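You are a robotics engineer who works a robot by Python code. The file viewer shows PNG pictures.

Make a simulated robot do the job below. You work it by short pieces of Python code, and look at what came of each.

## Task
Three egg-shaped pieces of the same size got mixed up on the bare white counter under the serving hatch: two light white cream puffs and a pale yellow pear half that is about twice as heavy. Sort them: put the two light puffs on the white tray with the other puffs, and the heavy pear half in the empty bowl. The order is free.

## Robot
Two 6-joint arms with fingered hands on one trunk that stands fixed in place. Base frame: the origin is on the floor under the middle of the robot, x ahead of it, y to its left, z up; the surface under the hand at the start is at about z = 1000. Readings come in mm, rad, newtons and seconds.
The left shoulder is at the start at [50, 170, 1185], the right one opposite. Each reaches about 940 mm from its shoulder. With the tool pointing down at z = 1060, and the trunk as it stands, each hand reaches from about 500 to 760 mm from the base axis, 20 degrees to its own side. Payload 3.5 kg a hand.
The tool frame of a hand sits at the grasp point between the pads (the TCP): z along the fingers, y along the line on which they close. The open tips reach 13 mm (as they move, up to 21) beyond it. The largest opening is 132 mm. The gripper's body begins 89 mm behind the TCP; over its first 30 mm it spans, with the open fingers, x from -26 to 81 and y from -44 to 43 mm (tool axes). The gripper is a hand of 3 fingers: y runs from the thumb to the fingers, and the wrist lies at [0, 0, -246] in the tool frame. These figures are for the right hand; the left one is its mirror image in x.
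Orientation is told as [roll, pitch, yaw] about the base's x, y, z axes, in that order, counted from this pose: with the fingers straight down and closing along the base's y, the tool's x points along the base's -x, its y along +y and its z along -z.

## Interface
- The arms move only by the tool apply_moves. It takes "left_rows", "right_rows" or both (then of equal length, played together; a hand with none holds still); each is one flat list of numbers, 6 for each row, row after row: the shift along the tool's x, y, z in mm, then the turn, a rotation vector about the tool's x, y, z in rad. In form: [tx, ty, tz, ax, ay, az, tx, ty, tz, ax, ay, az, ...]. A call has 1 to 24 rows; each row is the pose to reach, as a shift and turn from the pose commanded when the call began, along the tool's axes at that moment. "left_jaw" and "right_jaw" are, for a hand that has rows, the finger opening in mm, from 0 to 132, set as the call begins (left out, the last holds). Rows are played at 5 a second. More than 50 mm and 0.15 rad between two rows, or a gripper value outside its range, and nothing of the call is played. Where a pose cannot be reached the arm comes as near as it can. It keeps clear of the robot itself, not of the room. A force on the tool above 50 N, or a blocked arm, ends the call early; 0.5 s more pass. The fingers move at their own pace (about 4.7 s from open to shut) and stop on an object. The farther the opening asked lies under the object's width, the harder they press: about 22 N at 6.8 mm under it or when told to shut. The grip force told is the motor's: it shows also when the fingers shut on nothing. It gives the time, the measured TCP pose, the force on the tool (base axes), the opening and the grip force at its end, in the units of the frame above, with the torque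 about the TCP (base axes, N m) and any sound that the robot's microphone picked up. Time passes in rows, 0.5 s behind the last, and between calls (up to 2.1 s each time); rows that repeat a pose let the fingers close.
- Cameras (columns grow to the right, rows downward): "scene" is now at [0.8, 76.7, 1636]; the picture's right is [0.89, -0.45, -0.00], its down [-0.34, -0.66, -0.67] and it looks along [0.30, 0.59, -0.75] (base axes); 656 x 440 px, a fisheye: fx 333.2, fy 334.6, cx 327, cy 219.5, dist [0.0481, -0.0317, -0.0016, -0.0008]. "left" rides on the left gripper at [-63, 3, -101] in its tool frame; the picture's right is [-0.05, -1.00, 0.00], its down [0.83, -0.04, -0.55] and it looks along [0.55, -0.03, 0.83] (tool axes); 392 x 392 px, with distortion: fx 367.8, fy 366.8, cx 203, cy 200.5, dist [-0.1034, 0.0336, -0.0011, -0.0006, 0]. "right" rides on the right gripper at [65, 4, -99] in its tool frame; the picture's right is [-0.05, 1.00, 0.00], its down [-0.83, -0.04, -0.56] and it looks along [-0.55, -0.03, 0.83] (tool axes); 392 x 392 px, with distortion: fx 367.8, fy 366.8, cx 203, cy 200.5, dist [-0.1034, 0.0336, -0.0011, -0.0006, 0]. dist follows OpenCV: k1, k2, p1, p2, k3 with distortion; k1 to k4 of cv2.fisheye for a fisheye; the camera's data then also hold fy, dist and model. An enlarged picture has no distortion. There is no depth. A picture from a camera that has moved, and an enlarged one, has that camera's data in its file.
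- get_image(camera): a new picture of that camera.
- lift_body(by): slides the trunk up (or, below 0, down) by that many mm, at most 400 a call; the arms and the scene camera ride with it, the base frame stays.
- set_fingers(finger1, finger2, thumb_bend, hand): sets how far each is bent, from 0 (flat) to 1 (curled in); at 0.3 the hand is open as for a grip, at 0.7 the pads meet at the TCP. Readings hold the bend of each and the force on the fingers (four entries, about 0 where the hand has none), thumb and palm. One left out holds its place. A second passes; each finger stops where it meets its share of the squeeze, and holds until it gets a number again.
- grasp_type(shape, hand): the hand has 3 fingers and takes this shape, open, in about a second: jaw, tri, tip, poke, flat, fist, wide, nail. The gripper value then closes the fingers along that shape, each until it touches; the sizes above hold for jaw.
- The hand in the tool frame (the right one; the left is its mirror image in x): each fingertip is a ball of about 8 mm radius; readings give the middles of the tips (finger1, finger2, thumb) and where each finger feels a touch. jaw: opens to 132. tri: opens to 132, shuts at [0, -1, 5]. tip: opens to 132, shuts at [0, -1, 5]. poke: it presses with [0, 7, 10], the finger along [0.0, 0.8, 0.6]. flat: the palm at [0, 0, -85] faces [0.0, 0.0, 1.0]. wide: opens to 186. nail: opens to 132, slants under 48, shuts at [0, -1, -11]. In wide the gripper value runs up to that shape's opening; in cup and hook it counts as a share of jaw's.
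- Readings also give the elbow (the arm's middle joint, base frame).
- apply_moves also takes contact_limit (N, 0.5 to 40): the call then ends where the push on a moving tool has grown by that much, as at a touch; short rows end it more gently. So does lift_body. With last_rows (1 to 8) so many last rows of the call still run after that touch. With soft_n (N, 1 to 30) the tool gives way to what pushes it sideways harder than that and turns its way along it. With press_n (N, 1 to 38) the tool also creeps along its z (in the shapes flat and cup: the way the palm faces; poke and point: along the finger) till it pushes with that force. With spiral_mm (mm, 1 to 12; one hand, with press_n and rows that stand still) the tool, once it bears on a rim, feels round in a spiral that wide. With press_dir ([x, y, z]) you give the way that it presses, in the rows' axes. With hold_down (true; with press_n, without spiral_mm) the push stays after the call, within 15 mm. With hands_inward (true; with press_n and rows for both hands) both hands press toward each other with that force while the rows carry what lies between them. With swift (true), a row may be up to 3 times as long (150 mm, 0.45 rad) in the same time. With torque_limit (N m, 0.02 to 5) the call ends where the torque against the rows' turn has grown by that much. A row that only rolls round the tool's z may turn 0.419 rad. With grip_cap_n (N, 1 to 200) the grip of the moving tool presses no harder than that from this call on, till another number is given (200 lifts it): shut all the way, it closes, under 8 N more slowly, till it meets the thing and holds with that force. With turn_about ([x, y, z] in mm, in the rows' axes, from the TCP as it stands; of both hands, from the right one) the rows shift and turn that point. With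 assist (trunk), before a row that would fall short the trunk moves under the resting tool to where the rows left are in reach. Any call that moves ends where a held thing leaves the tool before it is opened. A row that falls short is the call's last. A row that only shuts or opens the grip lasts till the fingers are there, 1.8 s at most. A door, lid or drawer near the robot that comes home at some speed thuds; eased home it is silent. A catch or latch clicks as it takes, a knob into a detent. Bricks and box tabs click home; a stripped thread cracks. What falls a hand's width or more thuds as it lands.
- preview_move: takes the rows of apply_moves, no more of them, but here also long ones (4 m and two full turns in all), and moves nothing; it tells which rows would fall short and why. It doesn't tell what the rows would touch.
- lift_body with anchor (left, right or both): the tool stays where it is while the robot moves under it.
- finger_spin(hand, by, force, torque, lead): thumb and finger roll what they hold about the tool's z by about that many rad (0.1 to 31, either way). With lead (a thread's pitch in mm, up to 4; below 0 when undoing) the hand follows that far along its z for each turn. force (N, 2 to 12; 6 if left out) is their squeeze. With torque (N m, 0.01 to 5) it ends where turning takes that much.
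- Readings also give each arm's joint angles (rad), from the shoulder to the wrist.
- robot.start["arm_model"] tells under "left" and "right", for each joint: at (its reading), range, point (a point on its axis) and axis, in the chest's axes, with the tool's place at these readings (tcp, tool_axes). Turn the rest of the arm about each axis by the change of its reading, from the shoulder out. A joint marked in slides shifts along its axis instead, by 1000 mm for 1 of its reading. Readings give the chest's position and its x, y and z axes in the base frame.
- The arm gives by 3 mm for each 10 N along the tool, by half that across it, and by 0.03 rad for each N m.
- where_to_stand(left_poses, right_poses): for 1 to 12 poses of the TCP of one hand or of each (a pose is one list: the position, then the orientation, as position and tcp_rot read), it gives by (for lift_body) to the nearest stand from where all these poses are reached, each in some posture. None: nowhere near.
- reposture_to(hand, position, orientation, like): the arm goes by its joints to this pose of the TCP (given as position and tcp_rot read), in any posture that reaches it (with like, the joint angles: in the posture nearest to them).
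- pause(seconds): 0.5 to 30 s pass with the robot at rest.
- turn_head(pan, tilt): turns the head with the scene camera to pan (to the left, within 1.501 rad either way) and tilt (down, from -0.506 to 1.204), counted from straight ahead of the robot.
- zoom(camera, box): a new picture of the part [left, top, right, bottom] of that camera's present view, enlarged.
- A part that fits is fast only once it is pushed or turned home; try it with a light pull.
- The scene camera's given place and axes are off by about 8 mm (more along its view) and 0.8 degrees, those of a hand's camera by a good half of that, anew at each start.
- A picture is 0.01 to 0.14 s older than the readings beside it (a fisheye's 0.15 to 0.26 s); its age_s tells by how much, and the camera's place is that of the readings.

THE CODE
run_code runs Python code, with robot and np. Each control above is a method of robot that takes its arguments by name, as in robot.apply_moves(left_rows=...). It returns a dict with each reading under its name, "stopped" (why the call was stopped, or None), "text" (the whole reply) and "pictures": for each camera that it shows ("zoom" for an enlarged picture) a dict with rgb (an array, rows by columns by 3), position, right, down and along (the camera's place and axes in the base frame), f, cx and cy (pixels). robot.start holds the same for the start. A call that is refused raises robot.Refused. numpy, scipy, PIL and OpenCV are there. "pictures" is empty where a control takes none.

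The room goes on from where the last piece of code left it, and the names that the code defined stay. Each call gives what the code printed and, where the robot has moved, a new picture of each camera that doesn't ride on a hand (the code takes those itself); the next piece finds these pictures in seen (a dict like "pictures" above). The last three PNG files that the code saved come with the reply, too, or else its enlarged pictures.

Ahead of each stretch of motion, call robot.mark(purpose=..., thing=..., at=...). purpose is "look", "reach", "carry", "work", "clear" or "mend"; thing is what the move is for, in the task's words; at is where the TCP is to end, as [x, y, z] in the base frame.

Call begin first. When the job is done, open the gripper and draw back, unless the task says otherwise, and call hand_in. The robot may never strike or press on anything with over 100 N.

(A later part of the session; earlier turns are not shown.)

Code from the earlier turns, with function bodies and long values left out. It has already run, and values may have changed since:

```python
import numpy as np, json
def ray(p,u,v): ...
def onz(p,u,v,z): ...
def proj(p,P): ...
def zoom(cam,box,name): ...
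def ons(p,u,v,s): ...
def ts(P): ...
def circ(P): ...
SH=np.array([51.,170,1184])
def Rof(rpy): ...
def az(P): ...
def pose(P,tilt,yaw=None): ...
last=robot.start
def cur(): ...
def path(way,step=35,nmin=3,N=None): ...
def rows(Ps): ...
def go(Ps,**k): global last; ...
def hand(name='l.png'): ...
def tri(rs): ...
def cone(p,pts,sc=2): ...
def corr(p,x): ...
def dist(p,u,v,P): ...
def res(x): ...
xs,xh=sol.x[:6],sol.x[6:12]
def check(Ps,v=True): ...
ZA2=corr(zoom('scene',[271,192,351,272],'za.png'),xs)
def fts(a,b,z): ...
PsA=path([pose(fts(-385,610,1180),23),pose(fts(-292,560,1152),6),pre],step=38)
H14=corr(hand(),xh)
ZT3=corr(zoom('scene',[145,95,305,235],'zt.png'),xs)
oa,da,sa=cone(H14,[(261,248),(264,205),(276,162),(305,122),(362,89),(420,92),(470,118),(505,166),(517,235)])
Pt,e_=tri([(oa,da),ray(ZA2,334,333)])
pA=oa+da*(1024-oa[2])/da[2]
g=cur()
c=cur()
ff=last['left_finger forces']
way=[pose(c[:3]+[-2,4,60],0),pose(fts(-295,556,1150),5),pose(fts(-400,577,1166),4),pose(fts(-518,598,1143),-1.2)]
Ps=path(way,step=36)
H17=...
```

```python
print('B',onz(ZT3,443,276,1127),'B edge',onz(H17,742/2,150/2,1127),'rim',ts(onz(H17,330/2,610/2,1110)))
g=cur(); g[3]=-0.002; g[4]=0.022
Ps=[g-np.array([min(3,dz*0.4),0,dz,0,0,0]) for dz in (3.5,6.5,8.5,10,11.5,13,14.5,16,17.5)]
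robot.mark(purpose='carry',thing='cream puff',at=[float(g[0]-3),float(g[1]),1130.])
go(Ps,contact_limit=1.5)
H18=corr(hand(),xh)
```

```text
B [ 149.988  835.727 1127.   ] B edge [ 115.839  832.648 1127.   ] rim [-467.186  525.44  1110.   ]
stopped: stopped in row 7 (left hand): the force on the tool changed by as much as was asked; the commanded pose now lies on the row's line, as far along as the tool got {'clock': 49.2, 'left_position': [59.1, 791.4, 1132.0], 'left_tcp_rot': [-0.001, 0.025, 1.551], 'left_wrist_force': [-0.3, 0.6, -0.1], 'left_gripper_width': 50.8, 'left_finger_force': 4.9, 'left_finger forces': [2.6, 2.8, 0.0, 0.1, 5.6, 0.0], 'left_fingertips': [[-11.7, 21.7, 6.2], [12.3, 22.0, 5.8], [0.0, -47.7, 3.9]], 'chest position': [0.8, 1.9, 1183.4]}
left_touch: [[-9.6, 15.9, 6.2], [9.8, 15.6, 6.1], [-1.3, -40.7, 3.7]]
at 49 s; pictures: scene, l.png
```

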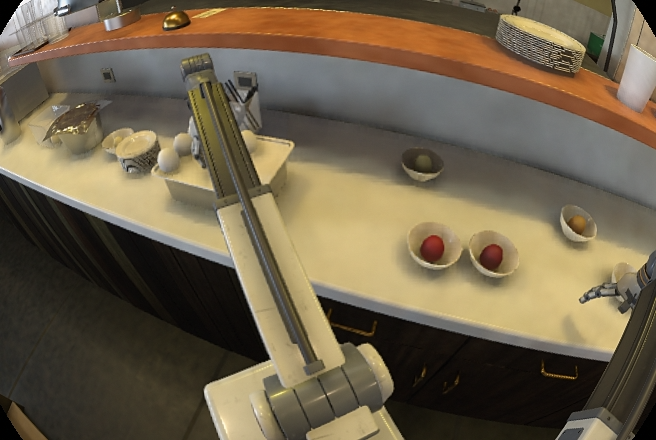

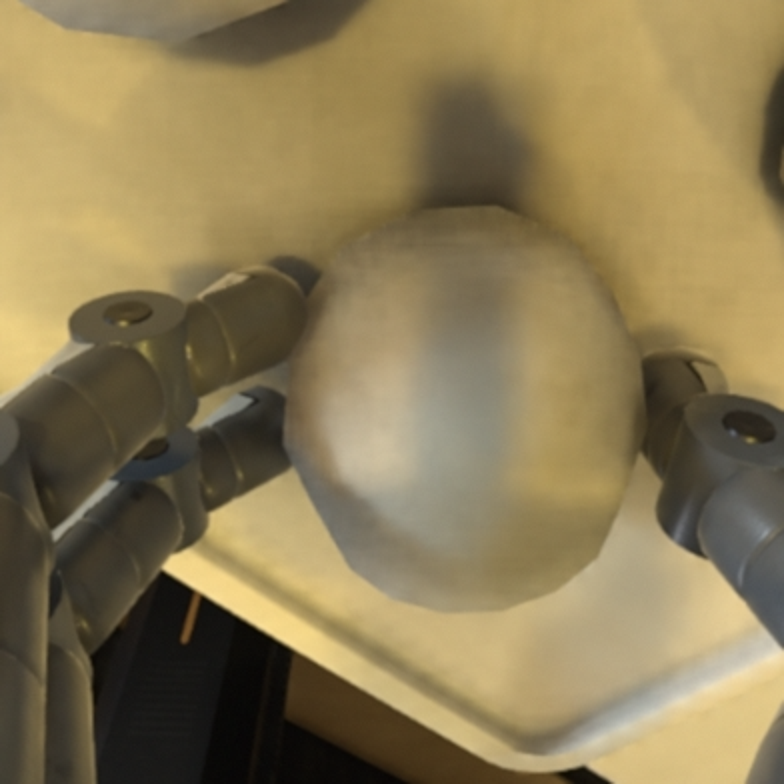

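```python
print(last['left_bend'])
c=cur(); end=pose(fts(-370,545,1225),22)
way=[pose(c[:3]+[2,0,52],4),end]
if check(path(way,step=32)):
    robot.mark(purpose='clear',thing='cream puff',at=[float(x) for x in end[:3]])
    last=robot.set_fingers(finger1=0.5,finger2=0.5,thumb_bend=0.42,hand='left')
    print(last['left_fingertips'],last['left_finger forces'])
    hand('l0.png')
    if max(last['left_finger forces'])<0.4:
        go(path(way,step=32),left_jaw=96)
ZT4=corr(zoom('scene',[145,95,305,235],'zt.png'),xs)
ZW2=corr(zoom('scene',[383,124,463,204],'zw.png'),xs)
```

```text
[0.62, 0.61, 0.47]
[  59.  791. 1138.] ts [-523.  597.] tilt -1 wrist s 599 z 1384 shelf 179 ext 657 q6 109
[  59.  791. 1155.] ts [-523.  597.] tilt 1 wrist s 595 z 1401 shelf 183 ext 656 q6 109
[  60.  791. 1176.] ts [-522.  598.] tilt 3 wrist s 589 z 1422 shelf 189 ext 655 q6 109
[  62.  790. 1190.] ts [-520.  598.] tilt 5 wrist s 582 z 1435 shelf 196 ext 648 q6 107
[  68.  780. 1201.] ts [-509.  595.] tilt 8 wrist s 569 z 1444 shelf 209 ext 631 q6 106
[  78.  760. 1211.] ts [-488.  588.] tilt 12 wrist s 552 z 1452 shelf 226 ext 604 q6 105
[  90.  733. 1218.] ts [-460.  578.] tilt 15 wrist s 531 z 1456 shelf 247 ext 571 q6 104
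[ 104.  702. 1222.] ts [-428.  566.] tilt 18 wrist s 509 z 1457 shelf 269 ext 535 q6 103
[ 117.  674. 1224.] ts [-399.  556.] tilt 20 wrist s 490 z 1456 shelf 288 ext 504 q6 103
[ 126.  654. 1225.] ts [-378.  548.] tilt 21 wrist s 476 z 1454 shelf 302 ext 482 q6 103
[ 130.  646. 1225.] ts [-370.  545.] tilt 22 wrist s 471 z 1453 shelf 307 ext 474 q6 103
every row is in reach
left fingertips at the last pose, as now bent (base frame): [[111.0, 661.0, 1222.0], [107.0, 639.0, 1213.0], [178.0, 638.0, 1220.0]] min shelf 178.59374750708605
[[-11.6, 31.3, 6.2], [11.5, 31.6, 5.6], [-0.3, -56.7, 4.3]] [0.0, 0.0, 0.1, 0.1, 0.1, 0.0]
stopped: None {'clock': 53.1, 'left_position': [130.5, 644.3, 1223.4], 'left_tcp_rot': [-0.001, -0.383, 1.408], 'left_wrist_force': [0.2, -0.3, 0.0], 'left_gripper_width': 92.2, 'left_finger_force': 0.1, 'left_finger forces': [0.1, 0.0, 0.1, 0.0, 0.1, 0.0], 'left_fingertips': [[-11.8, 55.5, 4.8], [11.6, 55.8, 5.0], [-0.3, -56.7, 4.3]], 'chest position': [0.9, 1.5, 1183.5]}
at 53 s; pictures: scene, l0.png, zt.png, zw.png
```

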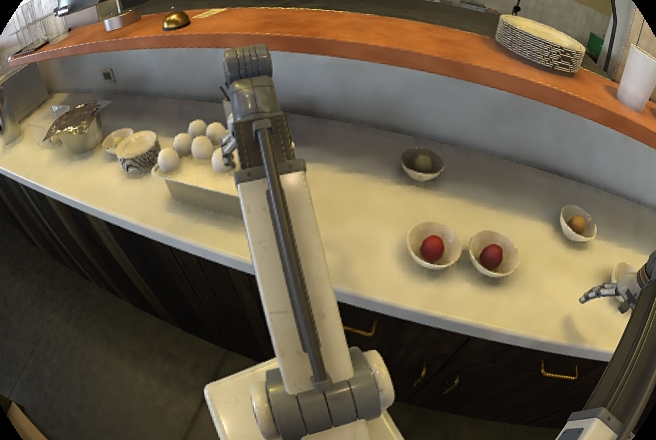

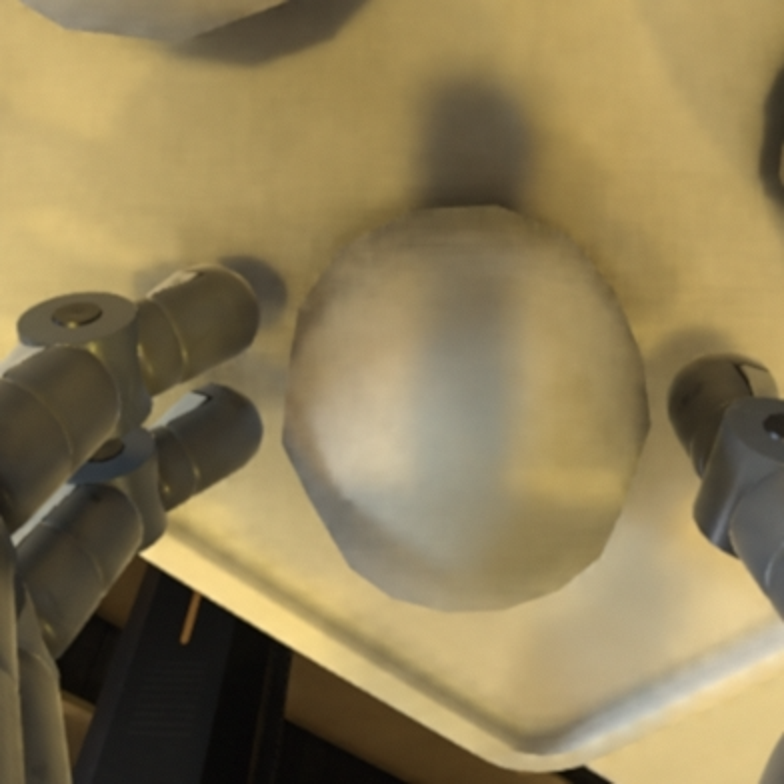

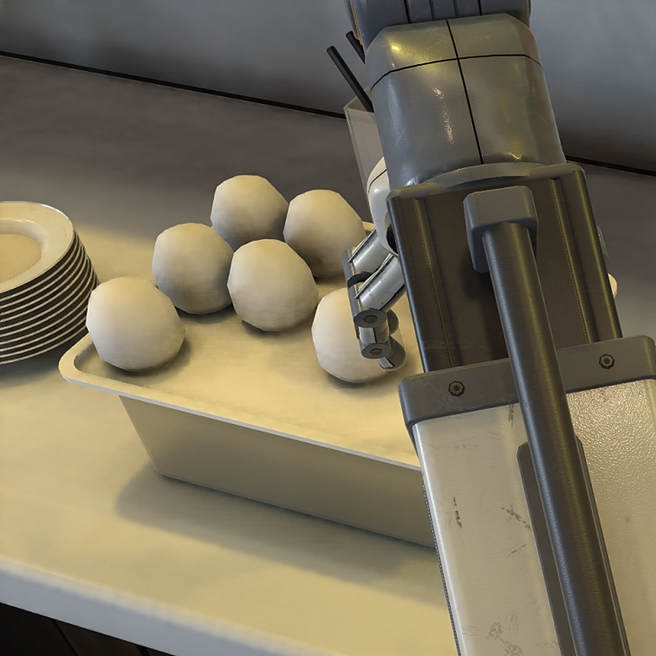

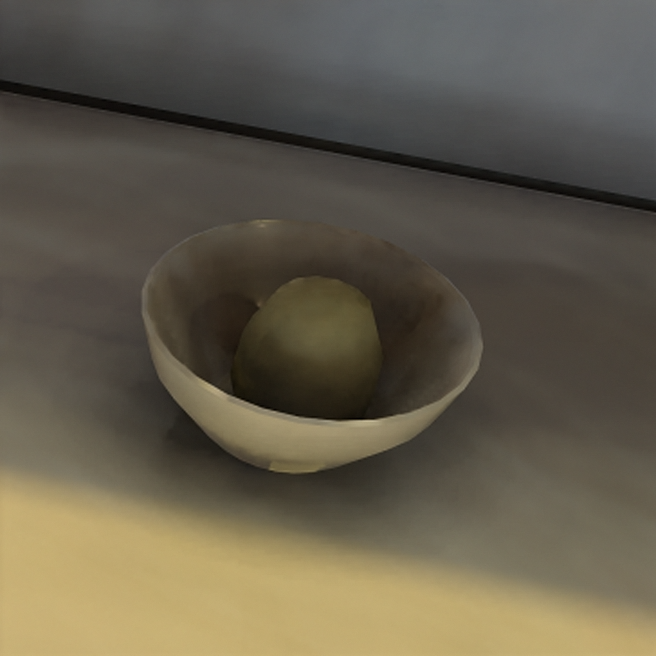

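```python
a_=np.radians(65); end=pose(np.array([SH[0]+480*np.cos(a_),SH[1]+480*np.sin(a_),1215]),22)
Ps=path([end],step=35)
if check(Ps):
    robot.mark(purpose='clear',thing='white tray',at=[float(x) for x in end[:3]])
    go(Ps)
ZT5=corr(zoom('scene',[145,95,305,235],'zt.png'),xs)
```

```text
[ 140.  641. 1223.] ts [-360.  549.] tilt 22 wrist s 474 z 1451 shelf 304 ext 471 q6 103
[ 162.  634. 1221.] ts [-339.  560.] tilt 22 wrist s 482 z 1449 shelf 296 ext 468 q6 103
[ 192.  625. 1219.] ts [-311.  575.] tilt 22 wrist s 494 z 1447 shelf 284 ext 466 q6 102
[ 222.  615. 1217.] ts [-283.  589.] tilt 22 wrist s 506 z 1445 shelf 272 ext 465 q6 102
[ 245.  608. 1216.] ts [-262.  601.] tilt 22 wrist s 515 z 1444 shelf 263 ext 466 q6 102
[ 254.  605. 1215.] ts [-254.  605.] tilt 22 wrist s 519 z 1443 shelf 259 ext 466 q6 102
every row is in reach
left fingertips at the last pose, as now bent (base frame): [[208.0, 640.0, 1215.0], [199.0, 620.0, 1206.0], [306.0, 582.0, 1211.0]] min shelf 259.2247901324389
stopped: None {'clock': 55.0, 'left_position': [255.3, 601.8, 1216.1], 'left_tcp_rot': [0.003, -0.387, 1.132], 'left_wrist_force': [0.7, 0.0, 0.4], 'left_gripper_width': 92.2, 'left_finger_force': 0.1, 'left_finger forces': [0.0, 0.0, 0.0, 0.1, 0.1, 0.0], 'left_fingertips': [[-11.8, 55.5, 4.8], [11.6, 55.8, 5.0], [-0.3, -56.7, 4.3]], 'chest position': [1.0, 1.5, 1183.5]}
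at 55 s; pictures: scene, zt.png
```

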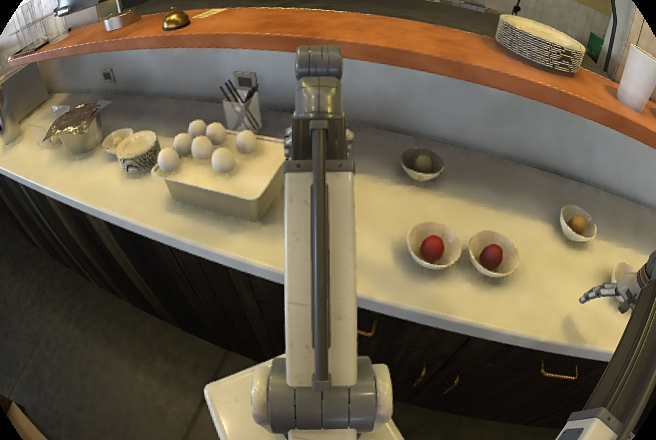

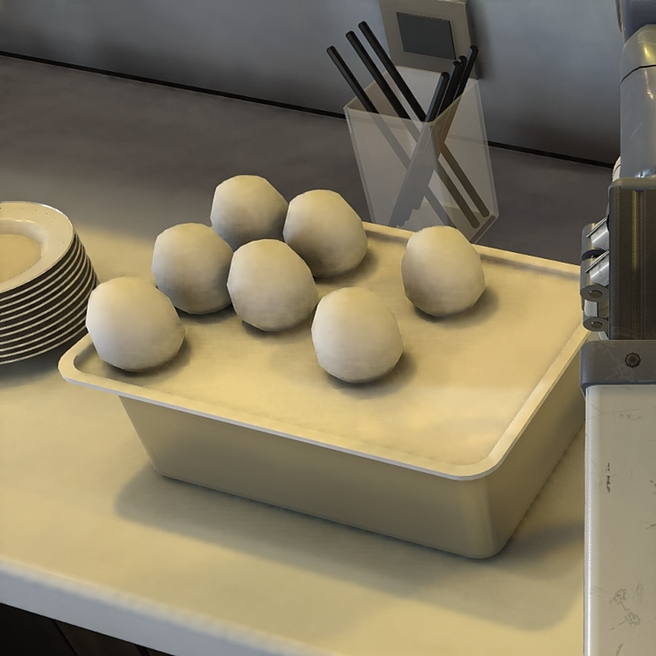

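Request:
hand_in()

```text
Handed in.
```

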